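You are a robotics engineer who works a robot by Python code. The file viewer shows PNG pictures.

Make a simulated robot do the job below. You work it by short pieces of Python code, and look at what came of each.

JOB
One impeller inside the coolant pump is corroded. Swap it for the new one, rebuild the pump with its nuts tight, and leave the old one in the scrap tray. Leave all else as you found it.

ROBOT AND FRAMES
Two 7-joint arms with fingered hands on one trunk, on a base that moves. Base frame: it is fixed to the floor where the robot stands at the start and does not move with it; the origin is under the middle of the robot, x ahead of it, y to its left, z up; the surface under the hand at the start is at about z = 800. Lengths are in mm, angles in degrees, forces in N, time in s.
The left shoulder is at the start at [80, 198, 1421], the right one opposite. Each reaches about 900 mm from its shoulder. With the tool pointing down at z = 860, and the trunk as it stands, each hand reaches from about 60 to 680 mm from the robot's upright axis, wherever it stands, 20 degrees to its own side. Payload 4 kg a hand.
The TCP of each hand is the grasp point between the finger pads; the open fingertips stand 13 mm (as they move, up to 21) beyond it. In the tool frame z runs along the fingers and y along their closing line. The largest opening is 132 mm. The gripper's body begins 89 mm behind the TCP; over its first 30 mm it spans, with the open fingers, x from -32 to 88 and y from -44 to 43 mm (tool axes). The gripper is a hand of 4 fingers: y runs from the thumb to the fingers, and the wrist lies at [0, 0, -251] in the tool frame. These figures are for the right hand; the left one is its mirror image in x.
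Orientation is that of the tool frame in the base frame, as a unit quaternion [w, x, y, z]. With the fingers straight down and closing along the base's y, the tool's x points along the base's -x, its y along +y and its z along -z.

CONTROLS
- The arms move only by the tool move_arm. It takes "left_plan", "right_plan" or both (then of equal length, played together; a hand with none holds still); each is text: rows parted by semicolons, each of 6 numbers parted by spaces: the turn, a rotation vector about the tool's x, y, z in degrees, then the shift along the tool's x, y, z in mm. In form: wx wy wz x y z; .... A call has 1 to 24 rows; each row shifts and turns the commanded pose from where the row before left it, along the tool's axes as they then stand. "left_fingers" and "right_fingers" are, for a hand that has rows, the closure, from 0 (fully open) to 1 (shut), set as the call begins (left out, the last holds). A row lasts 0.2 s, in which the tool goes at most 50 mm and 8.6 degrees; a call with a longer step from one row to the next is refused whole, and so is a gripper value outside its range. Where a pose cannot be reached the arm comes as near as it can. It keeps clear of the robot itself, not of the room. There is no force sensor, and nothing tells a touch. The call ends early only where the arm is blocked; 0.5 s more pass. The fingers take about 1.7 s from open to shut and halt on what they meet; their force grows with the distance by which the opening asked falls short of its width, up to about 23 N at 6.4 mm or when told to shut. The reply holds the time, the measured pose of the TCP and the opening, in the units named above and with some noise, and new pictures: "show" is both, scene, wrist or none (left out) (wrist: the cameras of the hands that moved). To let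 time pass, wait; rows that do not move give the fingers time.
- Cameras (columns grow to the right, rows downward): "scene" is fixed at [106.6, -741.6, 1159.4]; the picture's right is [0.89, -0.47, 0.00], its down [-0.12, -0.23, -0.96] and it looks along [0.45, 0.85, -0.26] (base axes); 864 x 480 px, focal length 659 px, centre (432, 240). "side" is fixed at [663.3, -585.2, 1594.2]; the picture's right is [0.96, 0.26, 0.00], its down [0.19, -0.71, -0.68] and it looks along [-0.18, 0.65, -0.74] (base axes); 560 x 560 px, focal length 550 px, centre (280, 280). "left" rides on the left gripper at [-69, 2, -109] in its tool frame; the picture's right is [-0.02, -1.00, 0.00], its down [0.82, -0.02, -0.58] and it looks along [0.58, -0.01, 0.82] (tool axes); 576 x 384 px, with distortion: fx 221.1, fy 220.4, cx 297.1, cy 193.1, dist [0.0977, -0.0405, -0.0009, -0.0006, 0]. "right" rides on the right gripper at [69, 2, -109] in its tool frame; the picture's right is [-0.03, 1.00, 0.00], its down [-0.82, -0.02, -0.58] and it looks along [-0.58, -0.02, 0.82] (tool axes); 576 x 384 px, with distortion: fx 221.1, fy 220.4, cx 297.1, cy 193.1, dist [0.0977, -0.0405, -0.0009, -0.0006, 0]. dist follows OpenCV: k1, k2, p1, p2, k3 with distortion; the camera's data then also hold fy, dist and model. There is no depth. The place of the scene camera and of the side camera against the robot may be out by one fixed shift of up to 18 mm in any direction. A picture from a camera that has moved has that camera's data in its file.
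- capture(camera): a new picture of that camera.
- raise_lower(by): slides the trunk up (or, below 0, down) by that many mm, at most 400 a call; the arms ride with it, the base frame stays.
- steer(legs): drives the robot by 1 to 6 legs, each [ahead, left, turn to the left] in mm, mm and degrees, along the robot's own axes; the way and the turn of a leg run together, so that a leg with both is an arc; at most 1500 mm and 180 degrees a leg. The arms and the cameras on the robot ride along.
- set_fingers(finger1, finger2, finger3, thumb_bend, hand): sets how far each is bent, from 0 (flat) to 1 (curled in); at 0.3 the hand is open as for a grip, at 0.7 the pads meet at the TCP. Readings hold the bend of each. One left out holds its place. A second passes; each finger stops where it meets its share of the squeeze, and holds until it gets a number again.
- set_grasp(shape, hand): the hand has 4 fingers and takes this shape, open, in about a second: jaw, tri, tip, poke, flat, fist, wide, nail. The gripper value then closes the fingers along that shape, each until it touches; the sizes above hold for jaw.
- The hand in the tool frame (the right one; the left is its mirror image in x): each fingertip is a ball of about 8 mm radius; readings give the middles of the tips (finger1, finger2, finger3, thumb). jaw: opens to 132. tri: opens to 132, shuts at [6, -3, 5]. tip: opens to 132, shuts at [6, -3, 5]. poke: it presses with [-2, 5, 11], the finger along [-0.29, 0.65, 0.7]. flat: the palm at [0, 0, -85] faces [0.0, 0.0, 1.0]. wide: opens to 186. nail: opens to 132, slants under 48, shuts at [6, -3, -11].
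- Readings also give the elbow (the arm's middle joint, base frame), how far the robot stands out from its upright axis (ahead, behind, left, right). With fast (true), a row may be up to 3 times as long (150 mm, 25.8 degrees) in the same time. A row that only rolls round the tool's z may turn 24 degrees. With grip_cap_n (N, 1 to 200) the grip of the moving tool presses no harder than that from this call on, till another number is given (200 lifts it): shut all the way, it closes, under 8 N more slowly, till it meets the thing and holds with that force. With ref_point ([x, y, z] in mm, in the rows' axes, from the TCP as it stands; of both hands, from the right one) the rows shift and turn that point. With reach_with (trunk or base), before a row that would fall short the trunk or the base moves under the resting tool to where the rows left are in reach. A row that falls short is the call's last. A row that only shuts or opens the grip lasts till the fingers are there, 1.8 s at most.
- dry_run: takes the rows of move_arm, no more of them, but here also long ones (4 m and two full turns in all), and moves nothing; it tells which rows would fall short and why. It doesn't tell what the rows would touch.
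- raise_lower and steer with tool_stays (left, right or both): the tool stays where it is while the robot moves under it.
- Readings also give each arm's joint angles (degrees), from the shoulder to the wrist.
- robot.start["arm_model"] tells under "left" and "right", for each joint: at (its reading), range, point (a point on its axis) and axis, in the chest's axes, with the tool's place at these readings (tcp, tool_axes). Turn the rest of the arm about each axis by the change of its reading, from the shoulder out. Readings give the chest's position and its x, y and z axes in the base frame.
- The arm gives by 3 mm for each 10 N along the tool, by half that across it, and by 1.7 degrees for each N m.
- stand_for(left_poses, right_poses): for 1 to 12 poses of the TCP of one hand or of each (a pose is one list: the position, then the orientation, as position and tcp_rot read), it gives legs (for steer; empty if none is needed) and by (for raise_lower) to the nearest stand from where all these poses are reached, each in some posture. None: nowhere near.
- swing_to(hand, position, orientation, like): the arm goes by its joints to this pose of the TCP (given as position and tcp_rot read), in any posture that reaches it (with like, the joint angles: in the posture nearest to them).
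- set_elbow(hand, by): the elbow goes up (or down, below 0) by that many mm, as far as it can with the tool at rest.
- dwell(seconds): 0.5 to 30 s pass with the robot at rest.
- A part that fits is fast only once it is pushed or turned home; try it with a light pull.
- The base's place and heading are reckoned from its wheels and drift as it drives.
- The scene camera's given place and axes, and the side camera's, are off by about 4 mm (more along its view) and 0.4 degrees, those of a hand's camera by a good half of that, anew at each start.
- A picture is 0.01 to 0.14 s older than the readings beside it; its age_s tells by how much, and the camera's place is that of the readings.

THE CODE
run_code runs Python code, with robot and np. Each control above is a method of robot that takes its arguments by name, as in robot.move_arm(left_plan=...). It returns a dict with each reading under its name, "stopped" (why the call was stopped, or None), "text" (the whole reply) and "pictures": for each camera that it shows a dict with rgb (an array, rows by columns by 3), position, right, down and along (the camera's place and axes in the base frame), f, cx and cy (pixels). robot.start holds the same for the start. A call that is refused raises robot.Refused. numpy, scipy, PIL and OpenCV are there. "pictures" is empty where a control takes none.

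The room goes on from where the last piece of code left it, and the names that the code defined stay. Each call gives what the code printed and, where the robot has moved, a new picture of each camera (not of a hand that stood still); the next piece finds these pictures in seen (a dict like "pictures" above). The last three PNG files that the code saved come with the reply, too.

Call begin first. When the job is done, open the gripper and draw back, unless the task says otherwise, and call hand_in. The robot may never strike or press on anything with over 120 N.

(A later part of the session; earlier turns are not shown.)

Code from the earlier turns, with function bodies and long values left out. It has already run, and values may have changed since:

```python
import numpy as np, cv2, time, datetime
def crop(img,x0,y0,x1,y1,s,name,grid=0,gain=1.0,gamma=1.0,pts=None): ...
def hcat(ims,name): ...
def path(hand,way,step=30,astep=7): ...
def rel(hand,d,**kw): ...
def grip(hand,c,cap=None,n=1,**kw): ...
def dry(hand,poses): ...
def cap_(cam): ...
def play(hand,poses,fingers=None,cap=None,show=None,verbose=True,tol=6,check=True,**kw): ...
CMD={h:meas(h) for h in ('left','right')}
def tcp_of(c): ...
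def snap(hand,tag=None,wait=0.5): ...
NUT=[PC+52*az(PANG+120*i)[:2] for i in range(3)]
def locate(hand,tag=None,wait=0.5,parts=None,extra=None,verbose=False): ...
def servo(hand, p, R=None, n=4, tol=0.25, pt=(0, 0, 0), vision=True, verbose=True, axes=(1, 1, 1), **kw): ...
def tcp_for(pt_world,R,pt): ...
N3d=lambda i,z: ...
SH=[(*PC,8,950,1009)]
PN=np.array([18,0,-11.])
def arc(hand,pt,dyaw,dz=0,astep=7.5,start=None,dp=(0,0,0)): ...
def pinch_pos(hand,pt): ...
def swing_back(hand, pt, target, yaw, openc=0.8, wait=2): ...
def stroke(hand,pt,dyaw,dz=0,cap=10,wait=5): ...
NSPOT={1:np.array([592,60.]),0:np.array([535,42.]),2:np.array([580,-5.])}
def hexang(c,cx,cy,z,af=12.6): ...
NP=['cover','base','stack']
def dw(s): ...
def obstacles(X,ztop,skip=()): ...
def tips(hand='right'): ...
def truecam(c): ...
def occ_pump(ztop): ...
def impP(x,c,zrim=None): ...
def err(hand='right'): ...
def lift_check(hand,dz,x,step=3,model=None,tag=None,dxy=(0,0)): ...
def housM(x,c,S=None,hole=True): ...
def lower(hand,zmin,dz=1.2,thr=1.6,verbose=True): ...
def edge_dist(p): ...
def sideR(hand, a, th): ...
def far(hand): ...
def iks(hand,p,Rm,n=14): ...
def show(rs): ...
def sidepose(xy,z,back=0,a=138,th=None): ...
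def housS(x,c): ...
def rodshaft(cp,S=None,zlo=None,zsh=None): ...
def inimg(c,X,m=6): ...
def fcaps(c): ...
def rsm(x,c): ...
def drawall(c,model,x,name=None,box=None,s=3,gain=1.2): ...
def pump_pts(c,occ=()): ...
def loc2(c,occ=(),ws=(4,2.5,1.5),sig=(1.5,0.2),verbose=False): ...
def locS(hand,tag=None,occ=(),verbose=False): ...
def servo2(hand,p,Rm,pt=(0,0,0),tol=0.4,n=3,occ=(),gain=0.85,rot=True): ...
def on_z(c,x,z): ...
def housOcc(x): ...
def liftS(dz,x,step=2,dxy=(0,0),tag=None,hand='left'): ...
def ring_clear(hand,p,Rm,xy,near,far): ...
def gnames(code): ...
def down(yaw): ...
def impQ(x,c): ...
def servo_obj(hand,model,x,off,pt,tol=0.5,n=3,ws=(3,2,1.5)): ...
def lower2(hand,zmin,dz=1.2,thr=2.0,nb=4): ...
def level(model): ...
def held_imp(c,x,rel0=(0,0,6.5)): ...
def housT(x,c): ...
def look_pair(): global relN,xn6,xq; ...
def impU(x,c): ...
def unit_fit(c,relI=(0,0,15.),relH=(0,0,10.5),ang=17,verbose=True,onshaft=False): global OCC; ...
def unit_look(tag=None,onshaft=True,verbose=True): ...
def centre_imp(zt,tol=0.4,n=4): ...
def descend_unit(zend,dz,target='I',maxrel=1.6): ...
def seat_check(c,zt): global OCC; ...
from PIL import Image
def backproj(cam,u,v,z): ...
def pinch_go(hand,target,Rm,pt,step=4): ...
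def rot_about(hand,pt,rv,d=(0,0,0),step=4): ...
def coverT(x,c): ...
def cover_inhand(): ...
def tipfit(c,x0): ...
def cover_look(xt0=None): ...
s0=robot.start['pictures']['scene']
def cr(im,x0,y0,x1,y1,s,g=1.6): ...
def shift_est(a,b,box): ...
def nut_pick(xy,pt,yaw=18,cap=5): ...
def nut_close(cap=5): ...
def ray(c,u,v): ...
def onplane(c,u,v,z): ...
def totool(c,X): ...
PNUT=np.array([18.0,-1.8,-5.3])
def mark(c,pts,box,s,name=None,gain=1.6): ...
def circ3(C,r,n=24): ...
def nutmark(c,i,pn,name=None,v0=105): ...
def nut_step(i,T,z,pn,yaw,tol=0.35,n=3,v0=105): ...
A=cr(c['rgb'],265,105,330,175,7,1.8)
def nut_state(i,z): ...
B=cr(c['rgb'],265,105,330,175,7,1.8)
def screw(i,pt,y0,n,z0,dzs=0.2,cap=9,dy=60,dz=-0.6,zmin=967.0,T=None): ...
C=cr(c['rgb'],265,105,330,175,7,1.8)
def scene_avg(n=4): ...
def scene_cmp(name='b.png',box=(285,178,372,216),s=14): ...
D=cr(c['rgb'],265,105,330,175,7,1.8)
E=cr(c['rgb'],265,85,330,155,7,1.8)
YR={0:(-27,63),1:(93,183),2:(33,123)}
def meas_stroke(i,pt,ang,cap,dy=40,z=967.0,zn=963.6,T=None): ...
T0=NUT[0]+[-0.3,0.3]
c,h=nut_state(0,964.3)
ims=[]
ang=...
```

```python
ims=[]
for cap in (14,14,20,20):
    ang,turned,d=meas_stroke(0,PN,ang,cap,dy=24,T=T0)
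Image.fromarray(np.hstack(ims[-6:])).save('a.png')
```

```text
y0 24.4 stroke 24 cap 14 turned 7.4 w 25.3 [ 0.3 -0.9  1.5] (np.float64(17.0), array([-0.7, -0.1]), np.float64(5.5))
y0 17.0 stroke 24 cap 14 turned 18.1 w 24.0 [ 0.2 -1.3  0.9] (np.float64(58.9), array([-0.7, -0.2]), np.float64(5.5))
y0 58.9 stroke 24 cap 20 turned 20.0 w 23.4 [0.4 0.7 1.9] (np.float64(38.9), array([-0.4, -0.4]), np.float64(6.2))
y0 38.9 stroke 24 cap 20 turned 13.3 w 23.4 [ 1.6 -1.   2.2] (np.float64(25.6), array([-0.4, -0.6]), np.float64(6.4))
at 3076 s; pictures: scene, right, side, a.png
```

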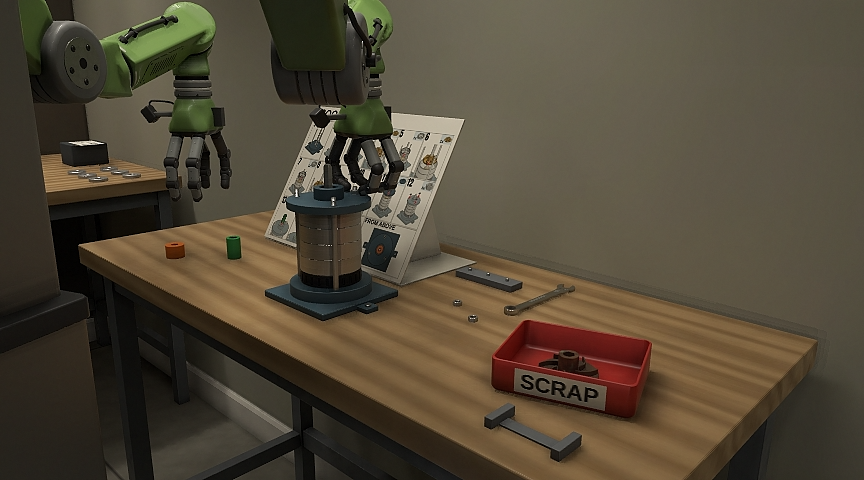

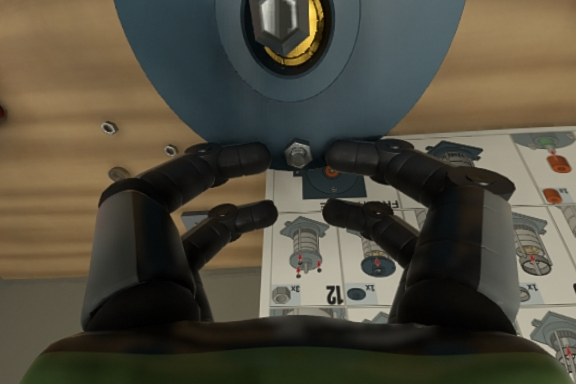

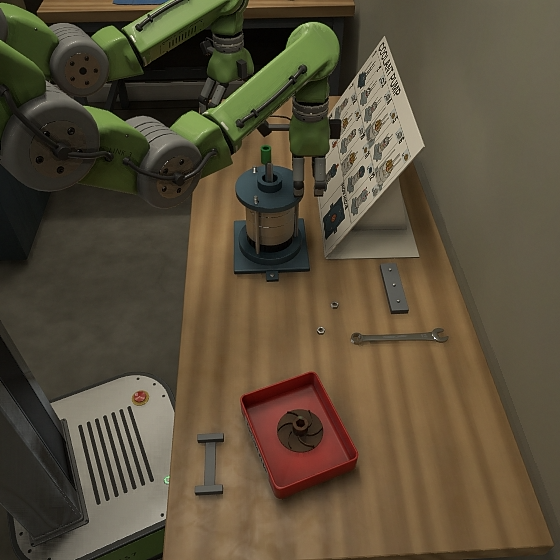

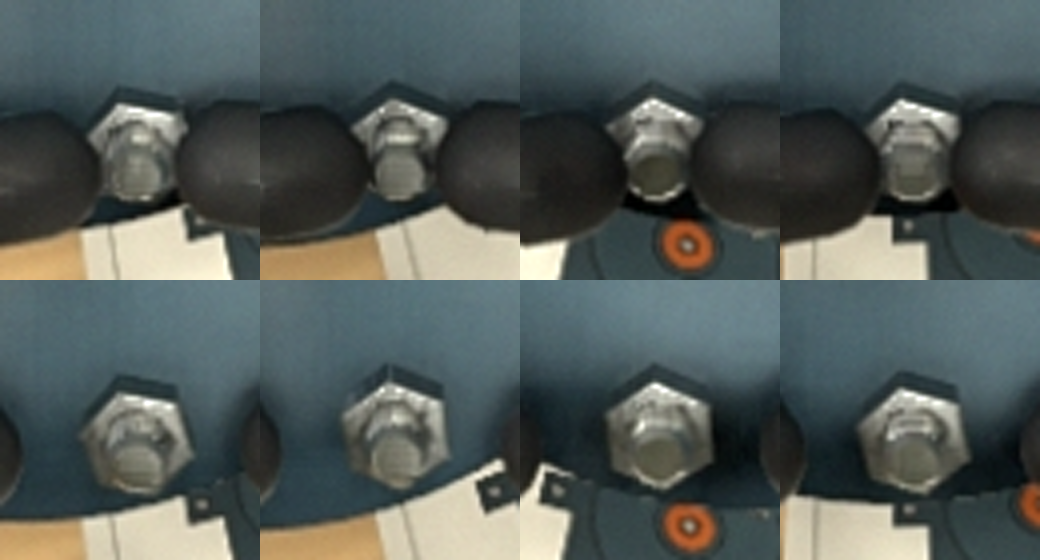

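```python
ims=[]; tot=0; stalls=0
T0=NUT[0]+[-0.3,-0.3]
for k in range(8):
    ang,turned,d=meas_stroke(0,PN,ang,20,dy=26,T=T0); tot+=turned
    stalls=stalls+1 if turned<3 else 0
    if stalls>=2: break
print(tot)
Image.fromarray(np.hstack(ims[-6:])).save('a.png')
```

```text
y0 25.6 stroke 26 cap 20 turned -0.8 w 24.1 [2.4 0.3 2.1] (np.float64(26.4), array([-0.7, -0.5]), np.float64(6.6))
y0 26.4 stroke 26 cap 20 turned 21.0 w 21.7 [0.3 0.5 0.7] (np.float64(5.4), array([ 0.5, -0.9]), np.float64(6.6))
y0 5.4 stroke 26 cap 20 turned 2.8 w 25.0 [-2.3  0.5  1.2] (np.float64(2.6), array([ 0.4, -0.7]), np.float64(4.1))
y0 62.6 stroke 26 cap 20 turned -0.8 w 25.0 [-1.9  0.2  1.5] (np.float64(3.4), array([ 0.7, -0.6]), np.float64(4.8))
22.200000000000003
at 3116 s; pictures: scene, right, side, a.png
```

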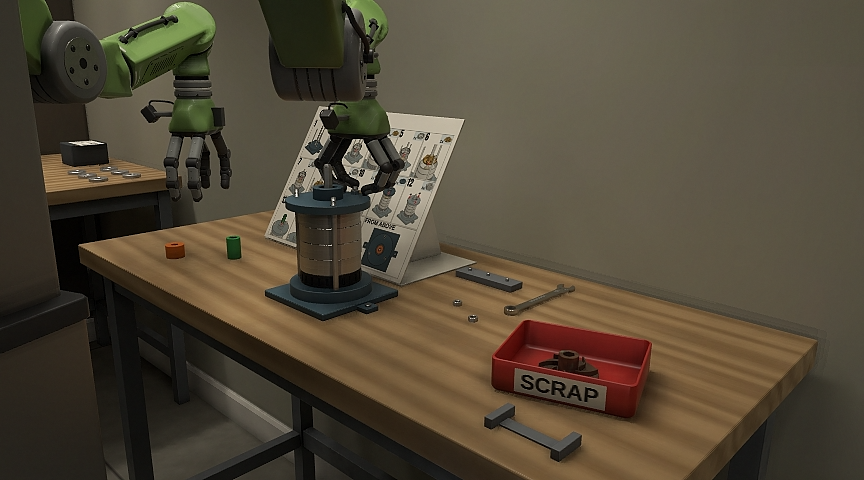

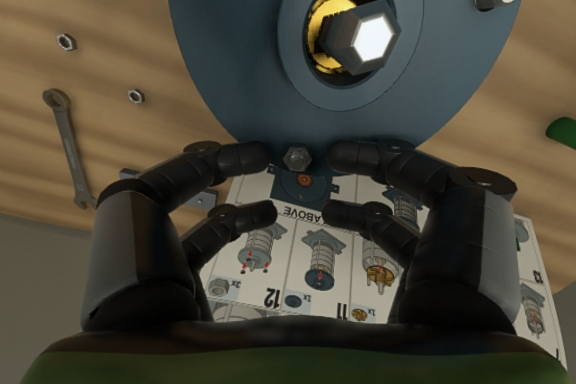

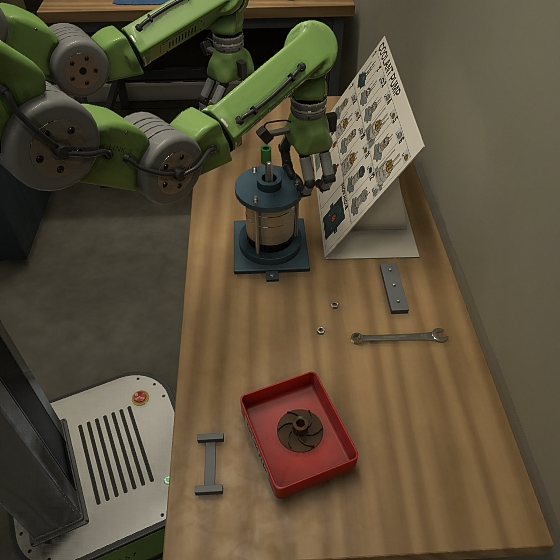

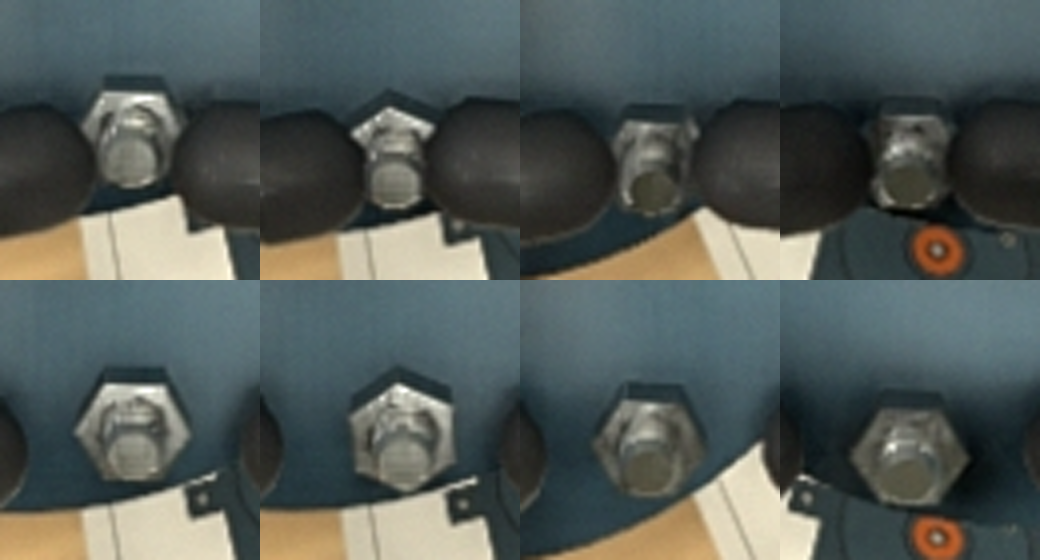

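```python
swing_back('right',PN,np.r_[T0,968],18)
rel('right',[0,0,45],step=10,verbose=False); dw(0.5)
acc=scene_cmp(box=(280,178,378,225),s=12)
print('cover L',shift_est(s0['rgb'],acc,(284,200,326,216)),'cover R',shift_est(s0['rgb'],acc,(342,198,374,216)))
```

```text
cover L [ 0.94 -0.25 -0.3 ] cover R [ 0.97 -0.25 -0.2 ]
at 3120 s; pictures: scene, right, side, b.png
```

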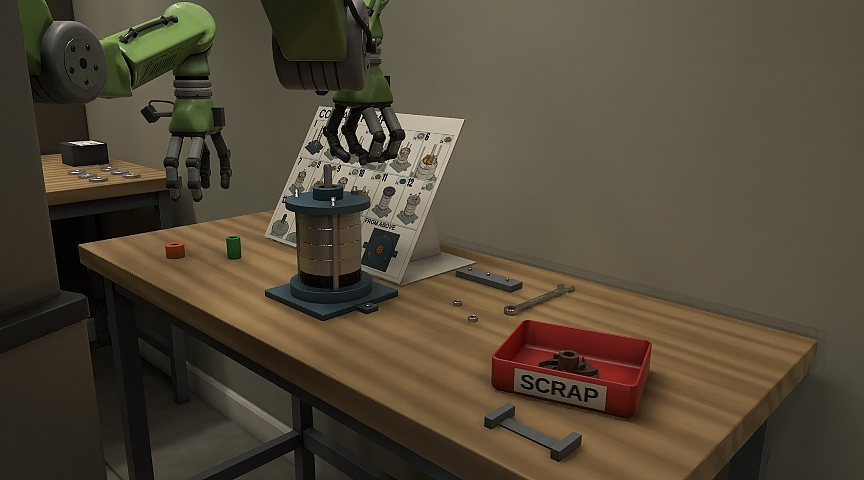

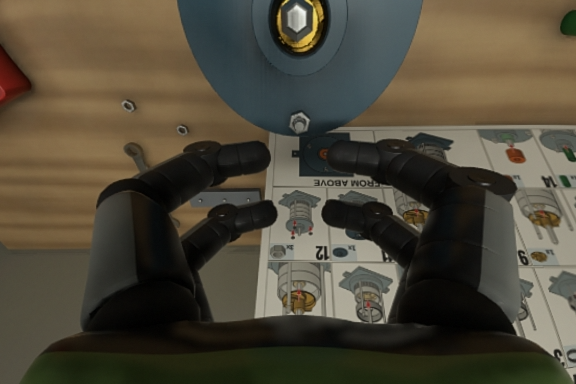

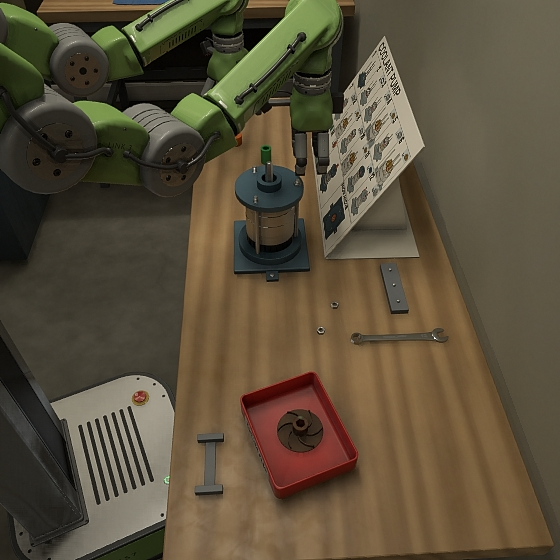

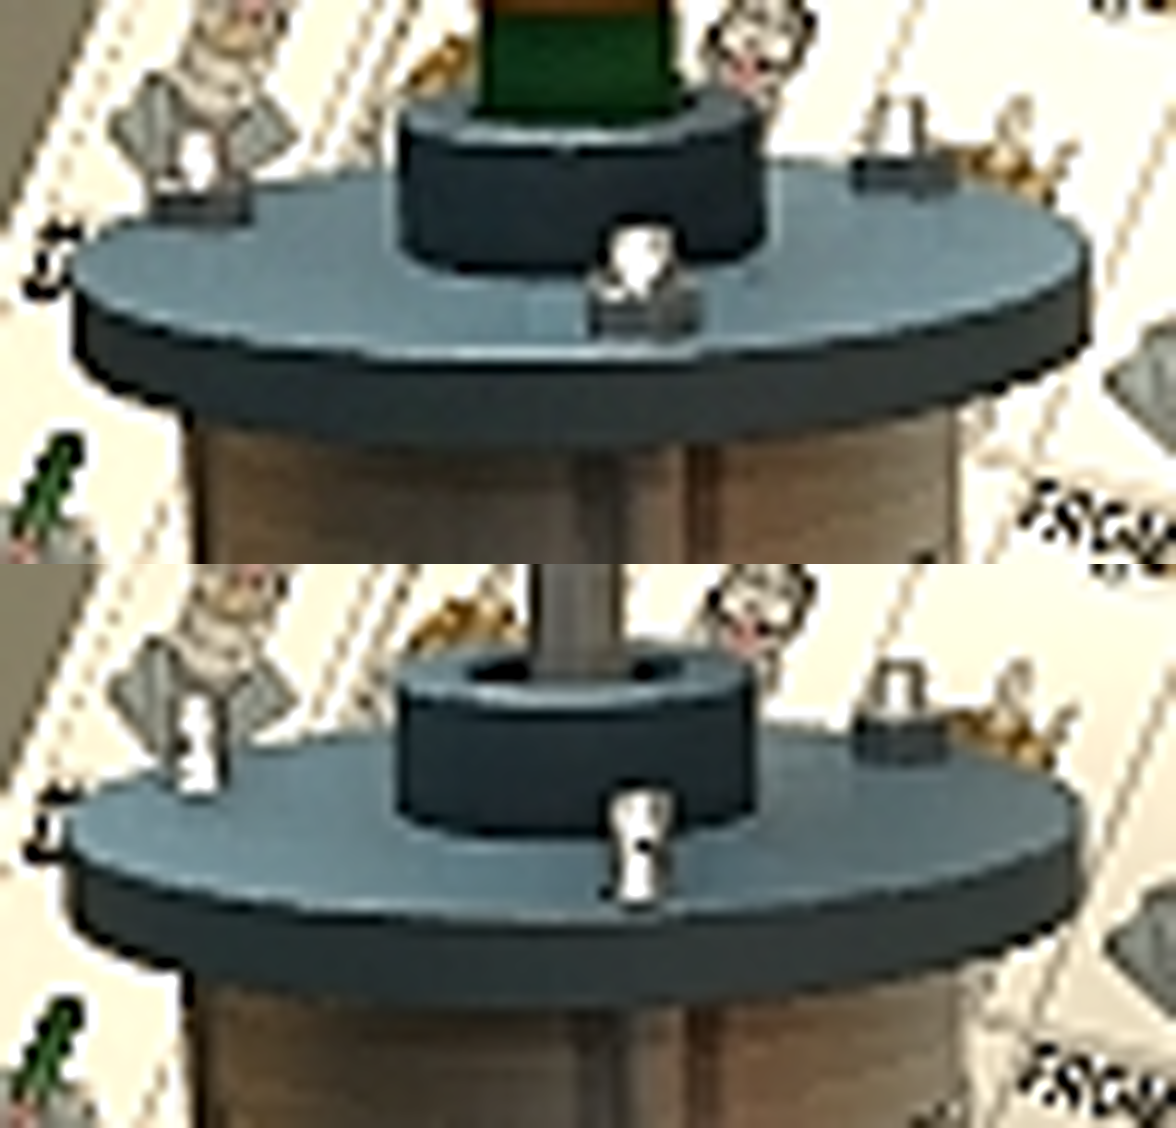

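```python
ANG={0:ang}
Rm=down(18)
grip('right',0.8,cap=5,n=1,verbose=False)
way=[(tcp_for([520,150,1010],Rm,PN),18),(tcp_for([575,60,980],Rm,PN),18),(tcp_for([592.5,58,860],Rm,PN),18),(tcp_for([592.5,58,828],Rm,PN),18)]
play('right',path('right',way,step=20),tol=12); dw(0.5)
c,xyn=nut_pick(np.array(NSPOT[1])+[0.7,-0.5],PN)
c0,c1=nut_close()
dw(1.5); c2=snap('right')
hcat([crop(cc['rgb'],270,125,320,180,8,None,gain=1.8) for cc in (c,c0,c1,c2)],'a.png')
```

```text
right t=3124.9 p [611.2  63.  819.7] yaw 17.9 z-ax [0.002, -0.002, -1.0] err [ 1.58 -0.56  2.7 ] [-0.1  -0.13 -0.05] open 25.8 q [1, 20, 6, 59, 148, 102, 79] 
nut [592.9  58.3] 17.6 6.6 e [-0.65 -0.57] z 812.6
nut [591.9  57.7] 18.0 6.6 e [0.45 0.13] z 813.5
touch [(800.9, 802.1), (799.9, 801.4), (798.9, 799.8), (797.9, 799.6), (796.9, 798.5), (795.9, 796.3), (794.9, 795.9)]
(False, np.float64(0.39999999999997726))
pinch [591.3  57.4 806.9] nut [591.5  57.1] 18.0 lag 1.0190313668811086
[[18.6, 11.1, -11.0], [-17.4, 7.3, -10.9], [-17.6, -5.3, -10.7], [18.7, -13.4, -10.8]] [0.73, 0.75, 0.76, 0.57]
797.9 794.8809686331189
[[18.6, 11.1, -11.0], [-17.4, 7.3, -10.9], [-17.6, -5.3, -10.7], [18.7, -13.4, -10.8]] [0.73, 0.75, 0.76, 0.57]
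at 3140 s; pictures: scene, right, side, a.png
```

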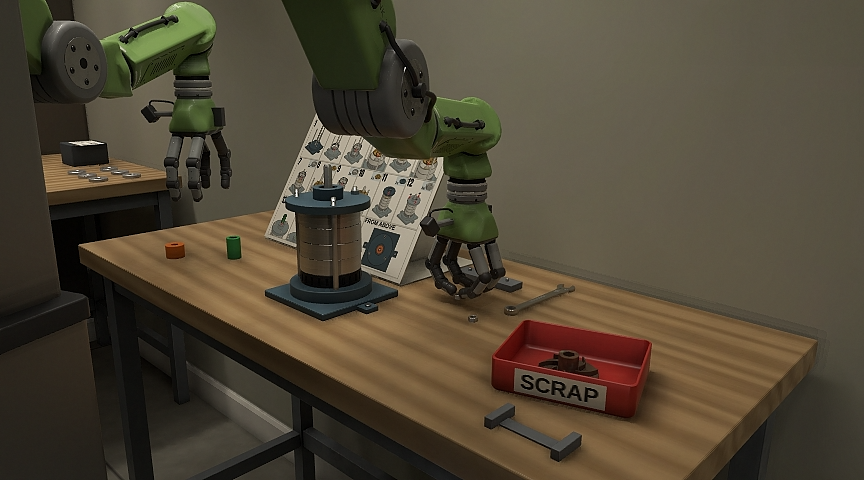

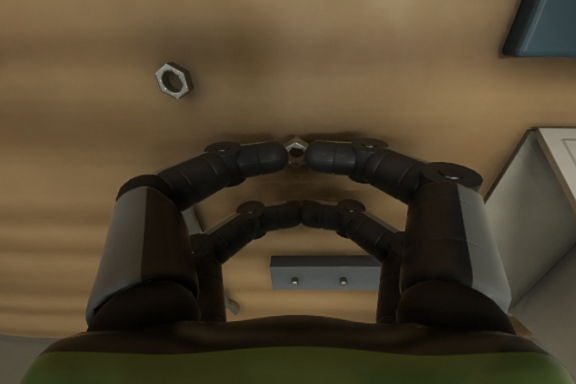

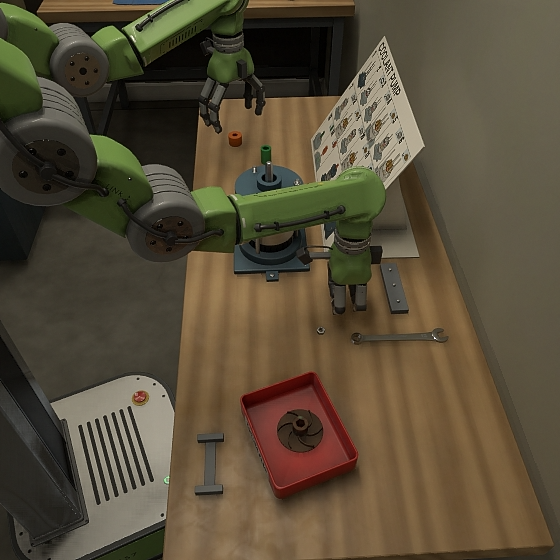

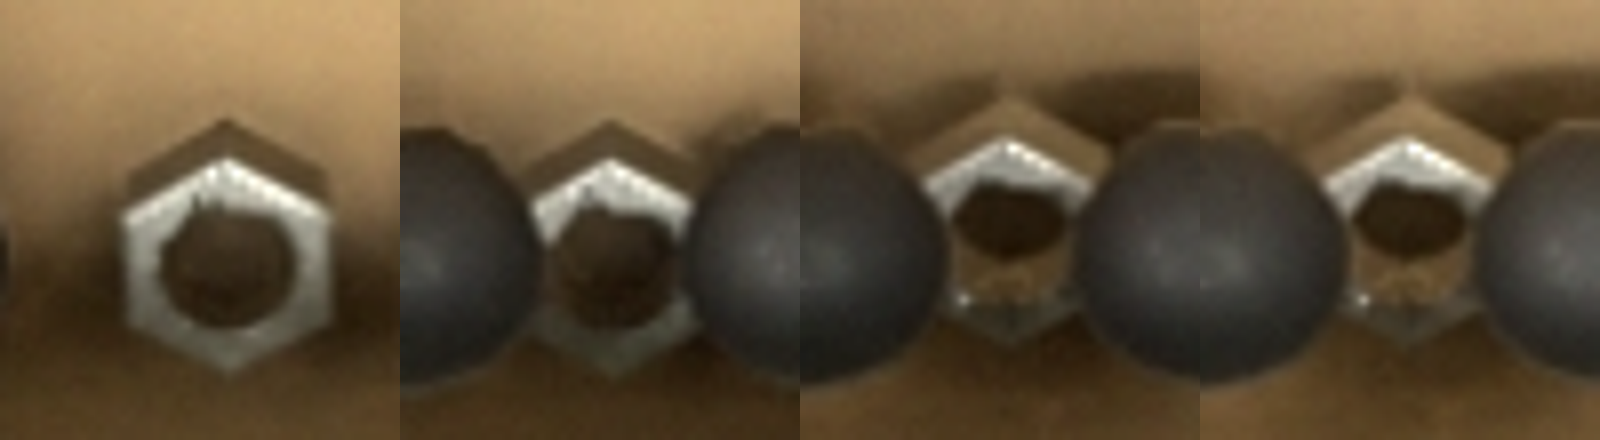

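```python
for cc,vs,zs in ((c0,((295.75,144.1),(296.0,171.75)),(8.5,9,10)),(c2,((295.5,141.6),(295.75,167.9)),(7,6,5,4))):
    for z in zs:
        zz=tcp_of(cc)[0][2]+z
        A=onplane(cc,*vs[0],zz);B=onplane(cc,*vs[1],zz); print(z,np.round(totool(cc,(A+B)/2),2),round(np.linalg.norm(A-B),2))
def wp(xyz,yaw,pt=PN): return (tcp_for(list(xyz),down(yaw),pt),yaw)
way=[wp((585,55,900),18),wp((560,55,1000),40),wp((500,85,1030),78),wp((430,100,1030),110),wp((378,150,1030),138),wp((385,205,1028),138),wp(N3d(1,1005),138)]
poses=path('right',way,step=14); print(len(poses))
print(dry('right',path('right',way,step=48,astep=8.5))['text'][:200])
```

```text
8.5 [16.58 -1.44 -8.52] 15.46
9 [16.83 -1.43 -9.02] 15.39
10 [ 17.33  -1.41 -10.03] 15.23
7 [17.65 -1.56 -7.03] 14.63
6 [17.17 -1.58 -6.02] 14.77
5 [16.69 -1.61 -5.02] 14.92
4 [16.2  -1.63 -4.02] 15.06
40
every row is in reach
right fingertips at the last pose, as now bent (base frame): [[389.0, 207.0, 1006.0], [365.0, 234.0, 1006.0], [373.0, 243.0, 1006.0], [406.0, 224.0, 1006.0]]
every row is in reach
right fingertips at the last pose, as now bent (base frame): [[389.0, 207.0, 1006.0], [365.0, 234.0, 1006.0], [373.0, 243.0, 1006.0], [406.0, 224.0, 1006.0]]
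at 3140 s; pictures: scene, side
```

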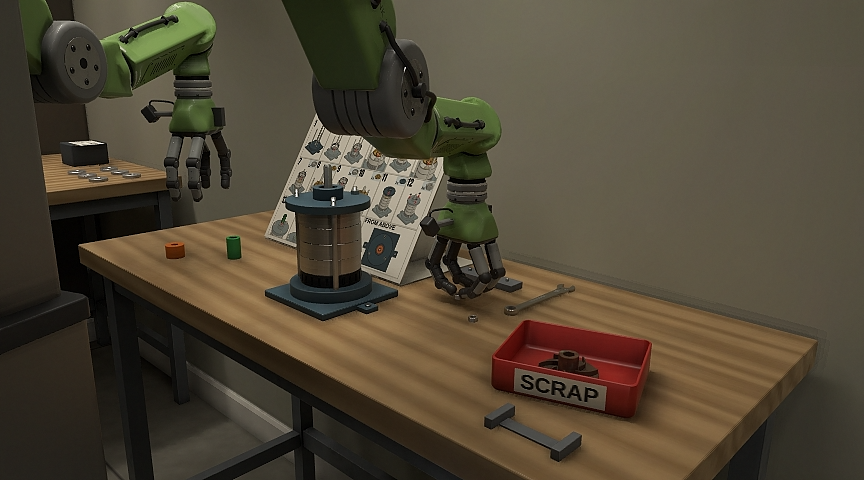

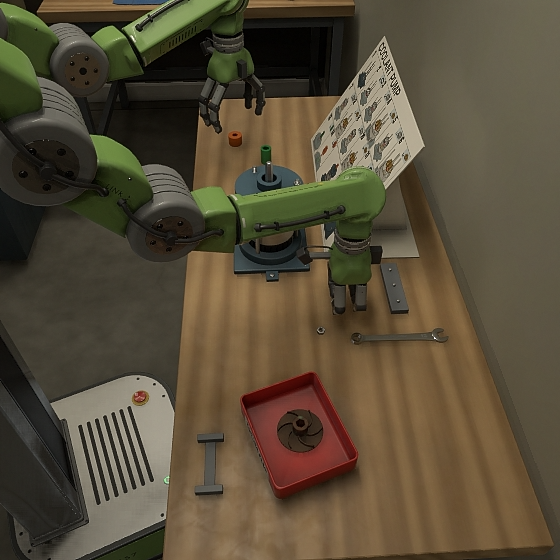

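```python
play('right',poses,tol=12)
PNUT=np.array([16.75,-1.6,-5.1])
c=servo('right',N3d(1,1003),138,pt=PNUT,tol=0.8,extra=SH,parts=NP,n=2)
c=locate('right',parts=NP,extra=SH); A=nutmark(c,1,PNUT); cA=c
c=servo('right',N3d(1,980),138,pt=PNUT,tol=0.35,extra=SH,parts=NP)
c=locate('right',parts=NP,extra=SH); B=nutmark(c,1,PNUT)
Image.fromarray(np.hstack([A,B])).save('a.png')
```

```text
right t=3149.3 p [381.9 225.6 994. ] yaw 138.2 z-ax [-0.002, 0.001, -1.0] err [-1.38 -2.4   0.  ] [0.04 0.11 0.16] open 3.4 q [-34, 4, 51, 51, 130, 135, -25] 
  servo 0 [-0.93 -1.06  3.97] [ 0.02  0.04 -0.16]
  servo 1 [-0.2   1.19 -1.55] [ 0.12  0.05 -0.16]
  servo 2 [-0.07 -0.7   1.25] [ 0.02  0.09 -0.16]
nut top at [ 396.69  216.63 1001.84] off [0.03 0.68]
  servo 0 [ -0.02  -0.7  -21.86] [ 0.02  0.09 -0.16]
  servo 1 [-0.11  0.13  0.53] [ 0.04  0.02 -0.16]
nut top at [396.73 215.87 979.46] off [ 0.07 -0.09]
at 3155 s; pictures: scene, right, side, a.png
```

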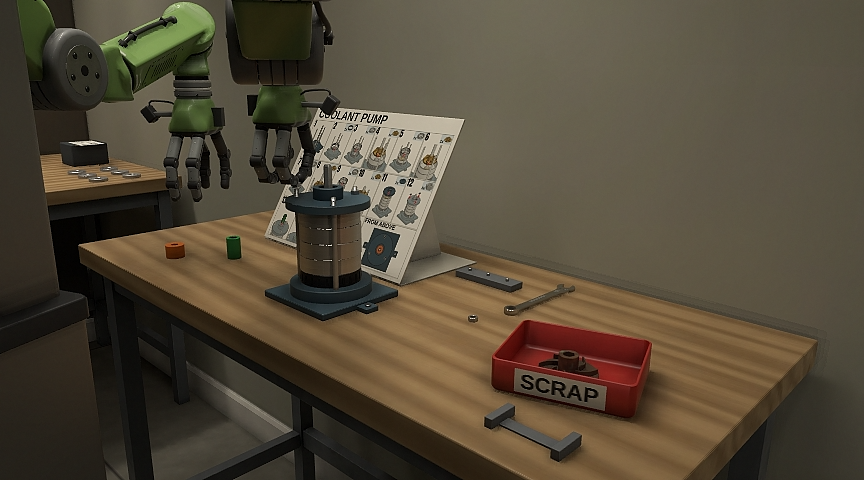

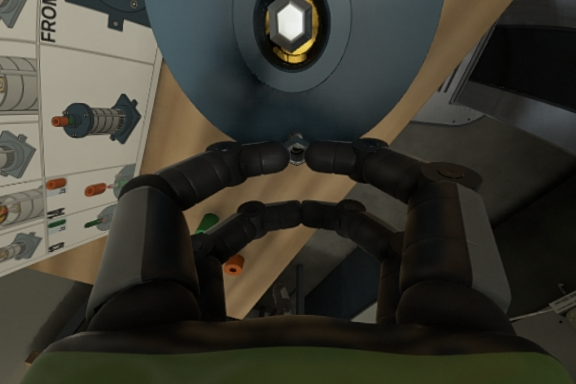

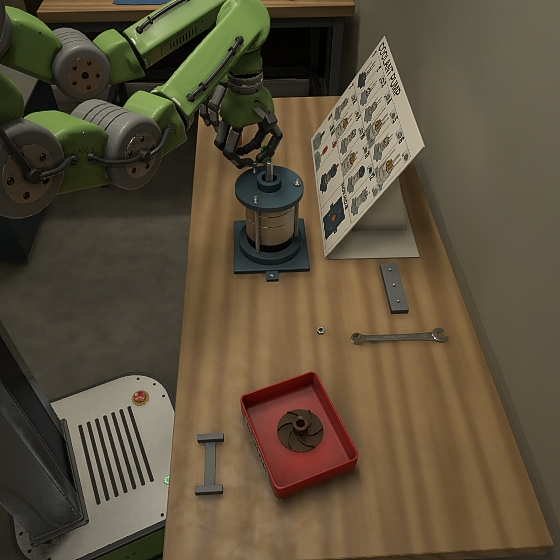

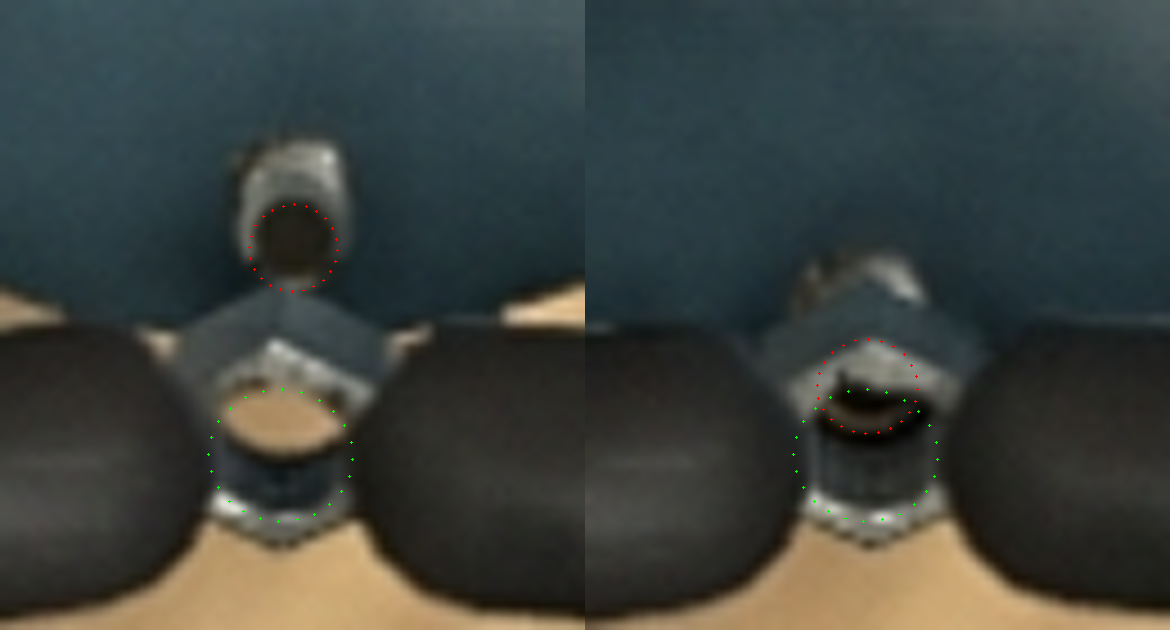

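```python
PNUT=np.array([17.7,-1.6,-5.2]); T1=NUT[1]+[0.45,-0.45]
A=nut_step(1,T1,977.8,PNUT,138,n=4)
B=nut_step(1,T1,975.0,PNUT,138,n=1)
Image.fromarray(np.hstack([A,B])).save('a.png')
```

```text
lag [ 0.9  0.7 -0.3] nut top at [397.25 215.16 978.47] off [ 0.59 -0.79]
lag [-0.5  1.5  0.2] nut top at [397.38 216.02 975.09] off [0.72 0.07]
at 3162 s; pictures: scene, right, side, a.png
```

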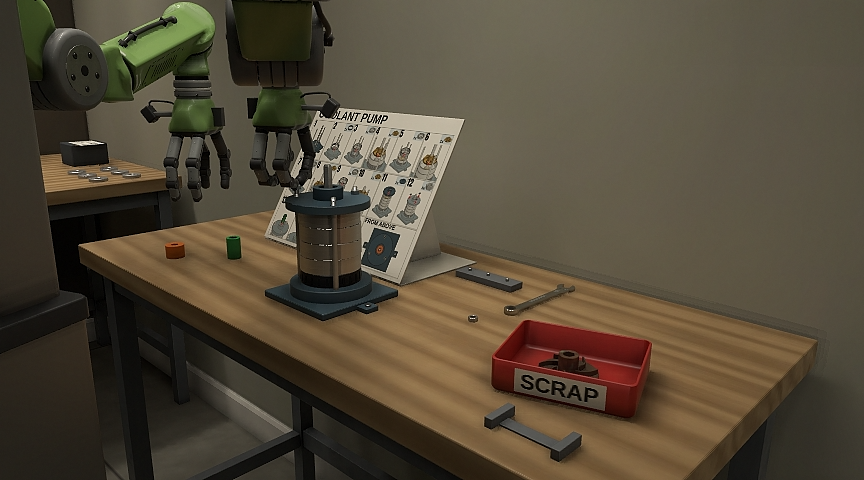

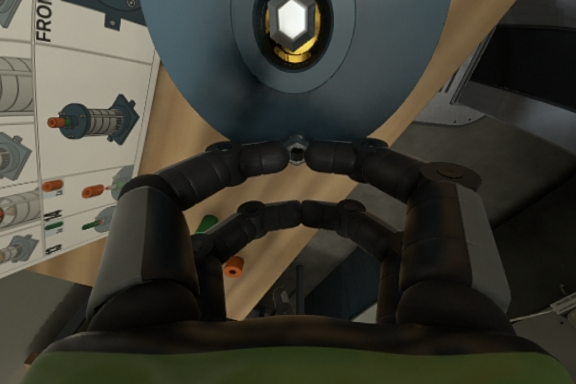

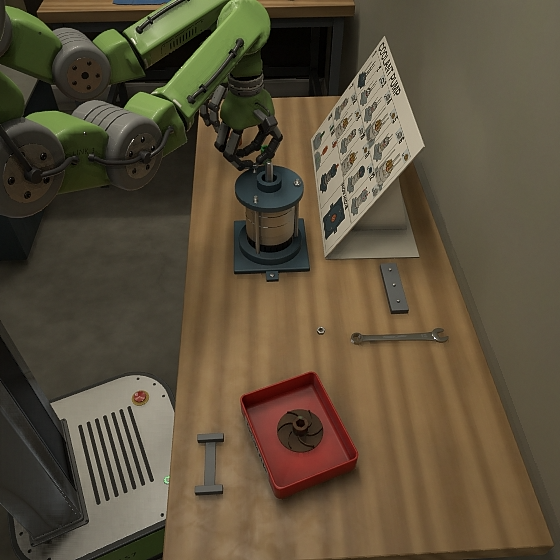

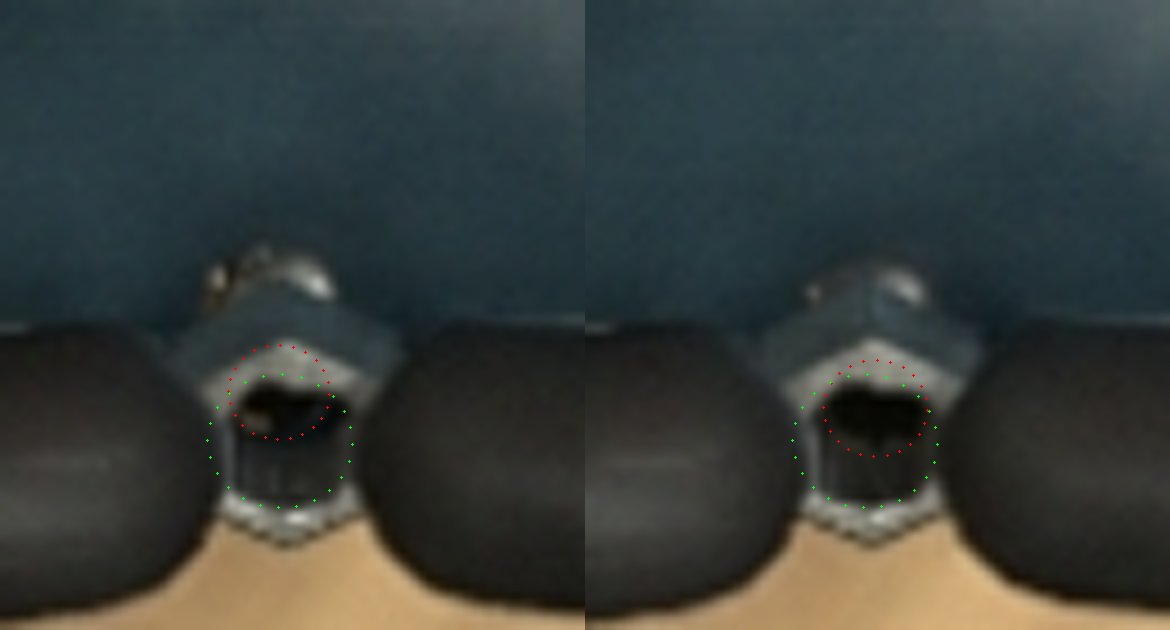

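```python
T1=NUT[1]+[0.3,-0.4]
A=nut_step(1,T1,972.6,PNUT,138,n=1)
B=nut_step(1,T1,970.2,PNUT,138,n=1)
Image.fromarray(np.hstack([A,B])).save('a.png'); tips('right')
```

```text
lag [-0.2  0.7 -0.1] nut top at [396.76 215.04 972.71] off [ 0.1  -0.91]
lag [-0.8  0.6  0.2] nut top at [397.32 215.08 970.3 ] off [ 0.66 -0.88]
[[18.5, 10.1, -11.1], [-17.4, 7.3, -10.9], [-17.6, -5.3, -10.7], [19.3, -13.4, -10.2]] [0.73, 0.75, 0.76, 0.58]
at 3165 s; pictures: scene, right, side, a.png
```

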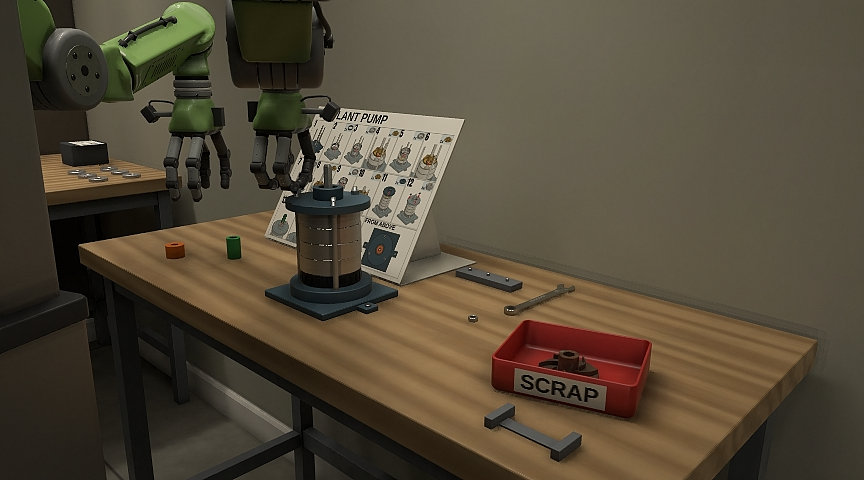

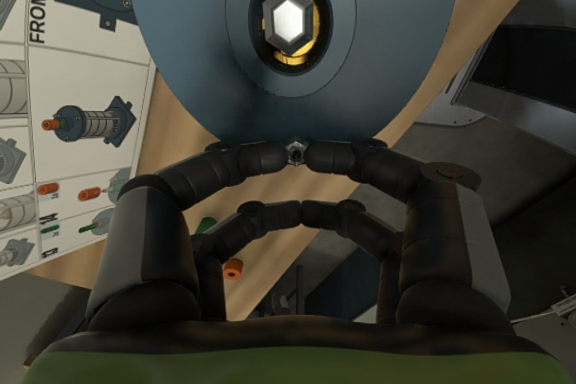

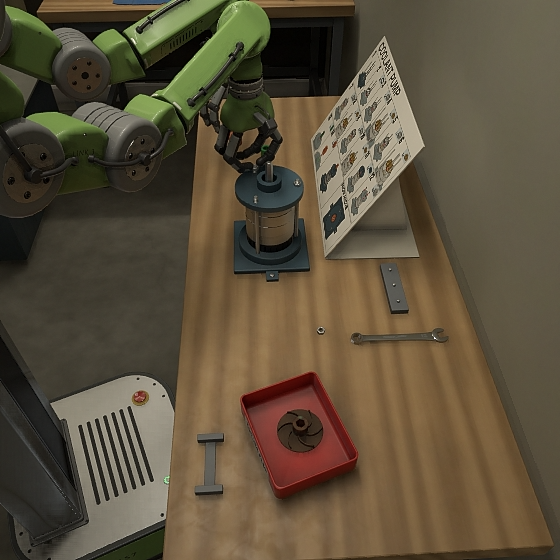

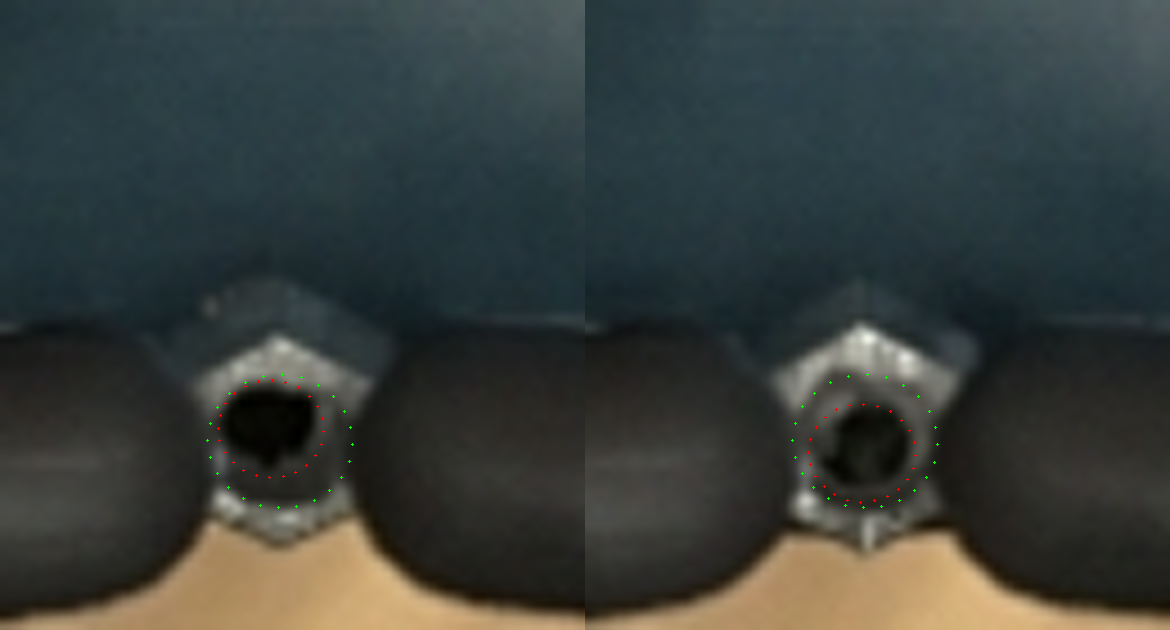

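```python
A=nut_step(1,T1,967.8,PNUT,138,n=1)
play('right',arc('right',PNUT,-30,-0.8,astep=6),verbose=False,check=False)
grip('right',0.8,n=4,verbose=False)
c,h=nut_state(1,968.4); print(h, pinch_pos('right',PN)); B=cr(c['rgb'],265,105,330,175,9,1.8)
y0=183-((183-h[0])%60)
if y0<153: y0=168
ok=screw(1,PN,y0,12,968.8,T=NUT[1])
grip('right',0.8,n=4,verbose=False)
c,h=nut_state(1,966); print(h); C=cr(c['rgb'],265,105,330,175,9,1.8)
Image.fromarray(np.hstack([A,B,C])).save('a.png')
acc=scene_cmp()
```

```text
lag [-1.1  1.   0.1] nut top at [397.39 215.47 969.17] off [ 0.73 -0.49]
(np.float64(48.4), array([ 0.7, -0.5]), np.float64(4.9)) [396.39 217.36 973.8 ]
0 [ 1.6 -0.5  0.2] w 23.9 mid -0.4 [ 0.3  0.5 -0.7]
1 [-0.4  0.6 -0.7] w 23.6 mid -1.3 [-0.6 -0.7 -0.7]
2 [ 1.5 -0.  -0.7] w 23.2 mid -0.4 [-0.3 -0.3  0.4]
3 [ 0.3 -1.2  0.2] w 24.8 mid 0.0 [-0.9 -0.4 -1.5]
4 [-0.2  0.2 -1.1] w 22.9 mid -0.5 [-0.7  0.8 -0.6]
5 [-0.7  0.3  0.8] w 23.9 mid 1.4 [ 0.3  0.3 -0.8]
6 [ 2.4 -0.7  0.4] w 24.0 mid -1.3 [-0.4  0.6 -0.5]
7 [ 1.5 -0.4 -1.6] w 23.4 mid 0.2 [-0.3 -0.6 -0.2]
8 [-1.7 -1.2 -1.1] w 24.5 mid 0.9 [ 0.4 -0.4 -1.8]
9 [-0.6 -1.8  1.4] w 17.9 mid 0.0 [-0.5  0.5  0.3]
10 [-1.  -0.8  2.1] w 18.5 mid 0.3 [-0.9 -0.6 -1.3]
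right t=3263.9 p [356.4 220.2 955.6] yaw 166.9 z-ax [-0.011, -0.009, -1.0] err [-22.63   0.63  -0.4 ] [-0.51  0.63 -1.5 ] open 25.3 q [-35, 4, 42, 56, 135, 129, -48] 
time: 3263.9
left_position: [284.7, 413.4, 951.3]
left_tcp_rot: [0.003, 0.954, -0.301, 0.005]
left_opening: 91.1
left_shape: jaw
left_bend: [0.42, 0.42, 0.42, 0.43]
left_fingertips: [[-18.3, 54.3, 5.1], [17.5, 54.2, 4.8], [18.1, -54.1, 4.9], [-19.2, -55.3, 5.6]]
left_joint angles: [9.1, 5.3, 31.7, 69.2, 50.5, -135.0, -123.3]
left_elbow: [90.3, 184.5, 1153.1]
right_position: [356.4, 220.2, 955.6]
right_tcp_rot: [0.005, 0.993, -0.114, -0.005]
right_opening: 25.3
right_shape: nail
right_bend: [0.69, 0.67, 0.67, 0.51]
right_fingertips: [[17.8, 19.1, -11.0], [-18.4, 21.6, -11.0], [-17.9, -20.6, -11.2], [19.4, -21.0, -11.1]]
right_joint angles: [-35.1, 4.3, 41.8, 56.2, 134.7, 129.0, -48.3]
right_elbow: [288.0, -79.3, 1174.8]
right joints allow a turn about the tool's z of: [230.0, -130.0]
trunk travel left (down, up): [-842.0, -3.0]
robot x, y, heading: [60.3, -133.6, 39.5]
stands out: [599.0, 275.0, 370.0, 280.0]
chest position: [49.3, -122.8, 1433.0]
chest axes: [[0.7696, 0.6386, 0.0029], [-0.6385, 0.7696, -0.0086], [-0.0077, 0.0048, 1.0]]
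Traceback (most recent call last):
  File "code221", line 7, in <module>
    ok=screw(1,PN,y0,12,968.8,T=NUT[1])
  File "code210", line 12, in screw
    e=swing_back('right',pt,np.r_[T,z],y0)
Short: None
at 3264 s; pictures: scene, right, left, side
```

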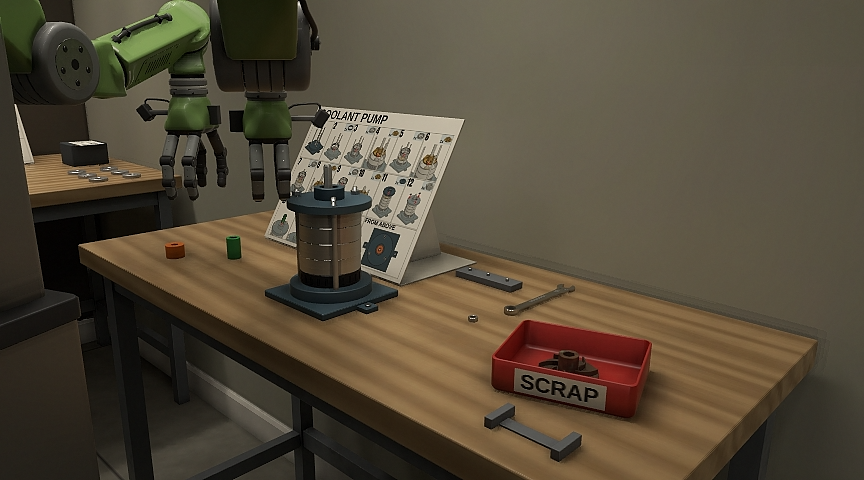

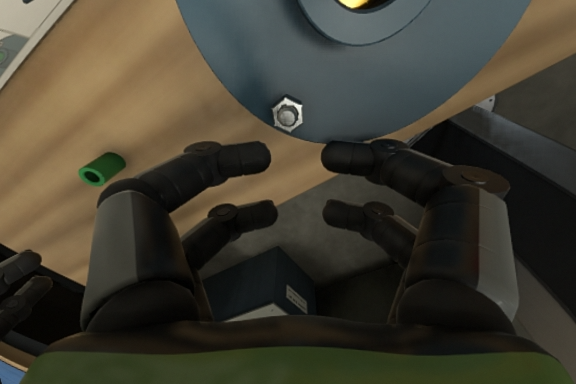

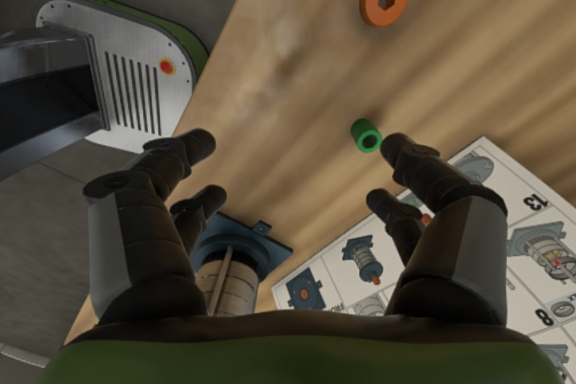

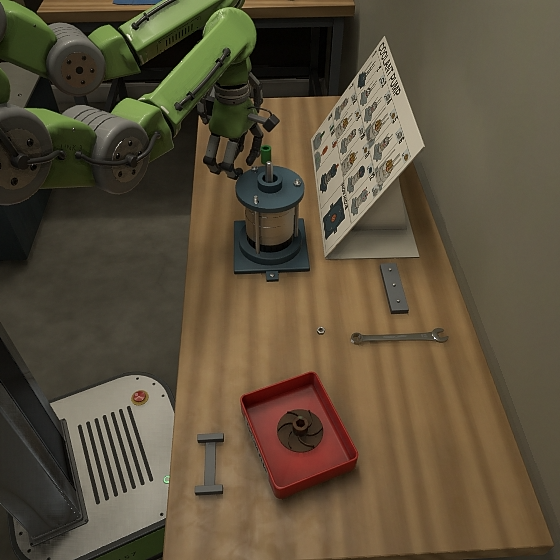

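```python
print(CMD['right'][0],CMD['left'][0])
for k in range(3):
    r=dw(0.5); print(r['right_position'],r['left_position'],r['chest position'],r['right_fingertips'][0],r['robot x, y, heading'])
print(r['text'])
c=snap('right'); crop(c['rgb'],230,80,420,200,6,'a.png',gain=1.6)
acc=scene_cmp(box=(235,160,378,225),s=8)
```

```text
[379.03 219.57 956.  ] [290. 410. 950.]
[356.6, 220.5, 955.4] [285.1, 413.5, 952.0] [48.9, -122.4, 1432.5] [17.8, 19.1, -11.0] [60.6, -133.6, 39.5]
[356.9, 221.0, 955.2] [285.2, 413.6, 952.0] [49.0, -122.2, 1432.5] [17.8, 19.1, -11.0] [60.7, -133.5, 39.5]
[357.0, 221.5, 955.1] [285.3, 413.8, 951.9] [50.1, -121.7, 1432.8] [17.1, 20.1, -10.9] [60.6, -133.5, 39.5]
time: 3265.4
left_position: [285.3, 413.8, 951.9]
left_tcp_rot: [0.003, 0.954, -0.301, 0.005]
left_opening: 91.1
left_shape: jaw
left_bend: [0.42, 0.42, 0.42, 0.43]
left_fingertips: [[-18.3, 54.3, 5.1], [17.5, 54.2, 4.8], [18.1, -54.1, 4.9], [-19.2, -55.3, 5.6]]
left_joint angles: [9.0, 5.3, 31.7, 69.2, 50.5, -135.1, -123.3]
left_elbow: [90.3, 184.5, 1153.1]
right_position: [357.0, 221.5, 955.1]
right_tcp_rot: [0.004, 0.993, -0.115, -0.005]
right_opening: 25.9
right_shape: nail
right_bend: [0.68, 0.67, 0.67, 0.51]
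right_fingertips: [[17.1, 20.1, -10.9], [-18.4, 21.6, -11.0], [-17.9, -20.6, -11.2], [19.4, -21.0, -11.1]]
right_joint angles: [-35.1, 4.4, 41.7, 56.3, 134.8, 128.9, -48.0]
right_elbow: [288.0, -79.3, 1174.8]
trunk travel left (down, up): [-842.0, -3.0]
robot x, y, heading: [60.6, -133.5, 39.5]
stands out: [600.0, 275.0, 371.0, 279.0]
chest position: [50.1, -121.7, 1432.8]
chest axes: [[0.7697, 0.6384, 0.0022], [-0.6383, 0.7697, -0.009], [-0.0075, 0.0055, 1.0]]
at 3266 s; pictures: scene, side, a.png, b.png
```

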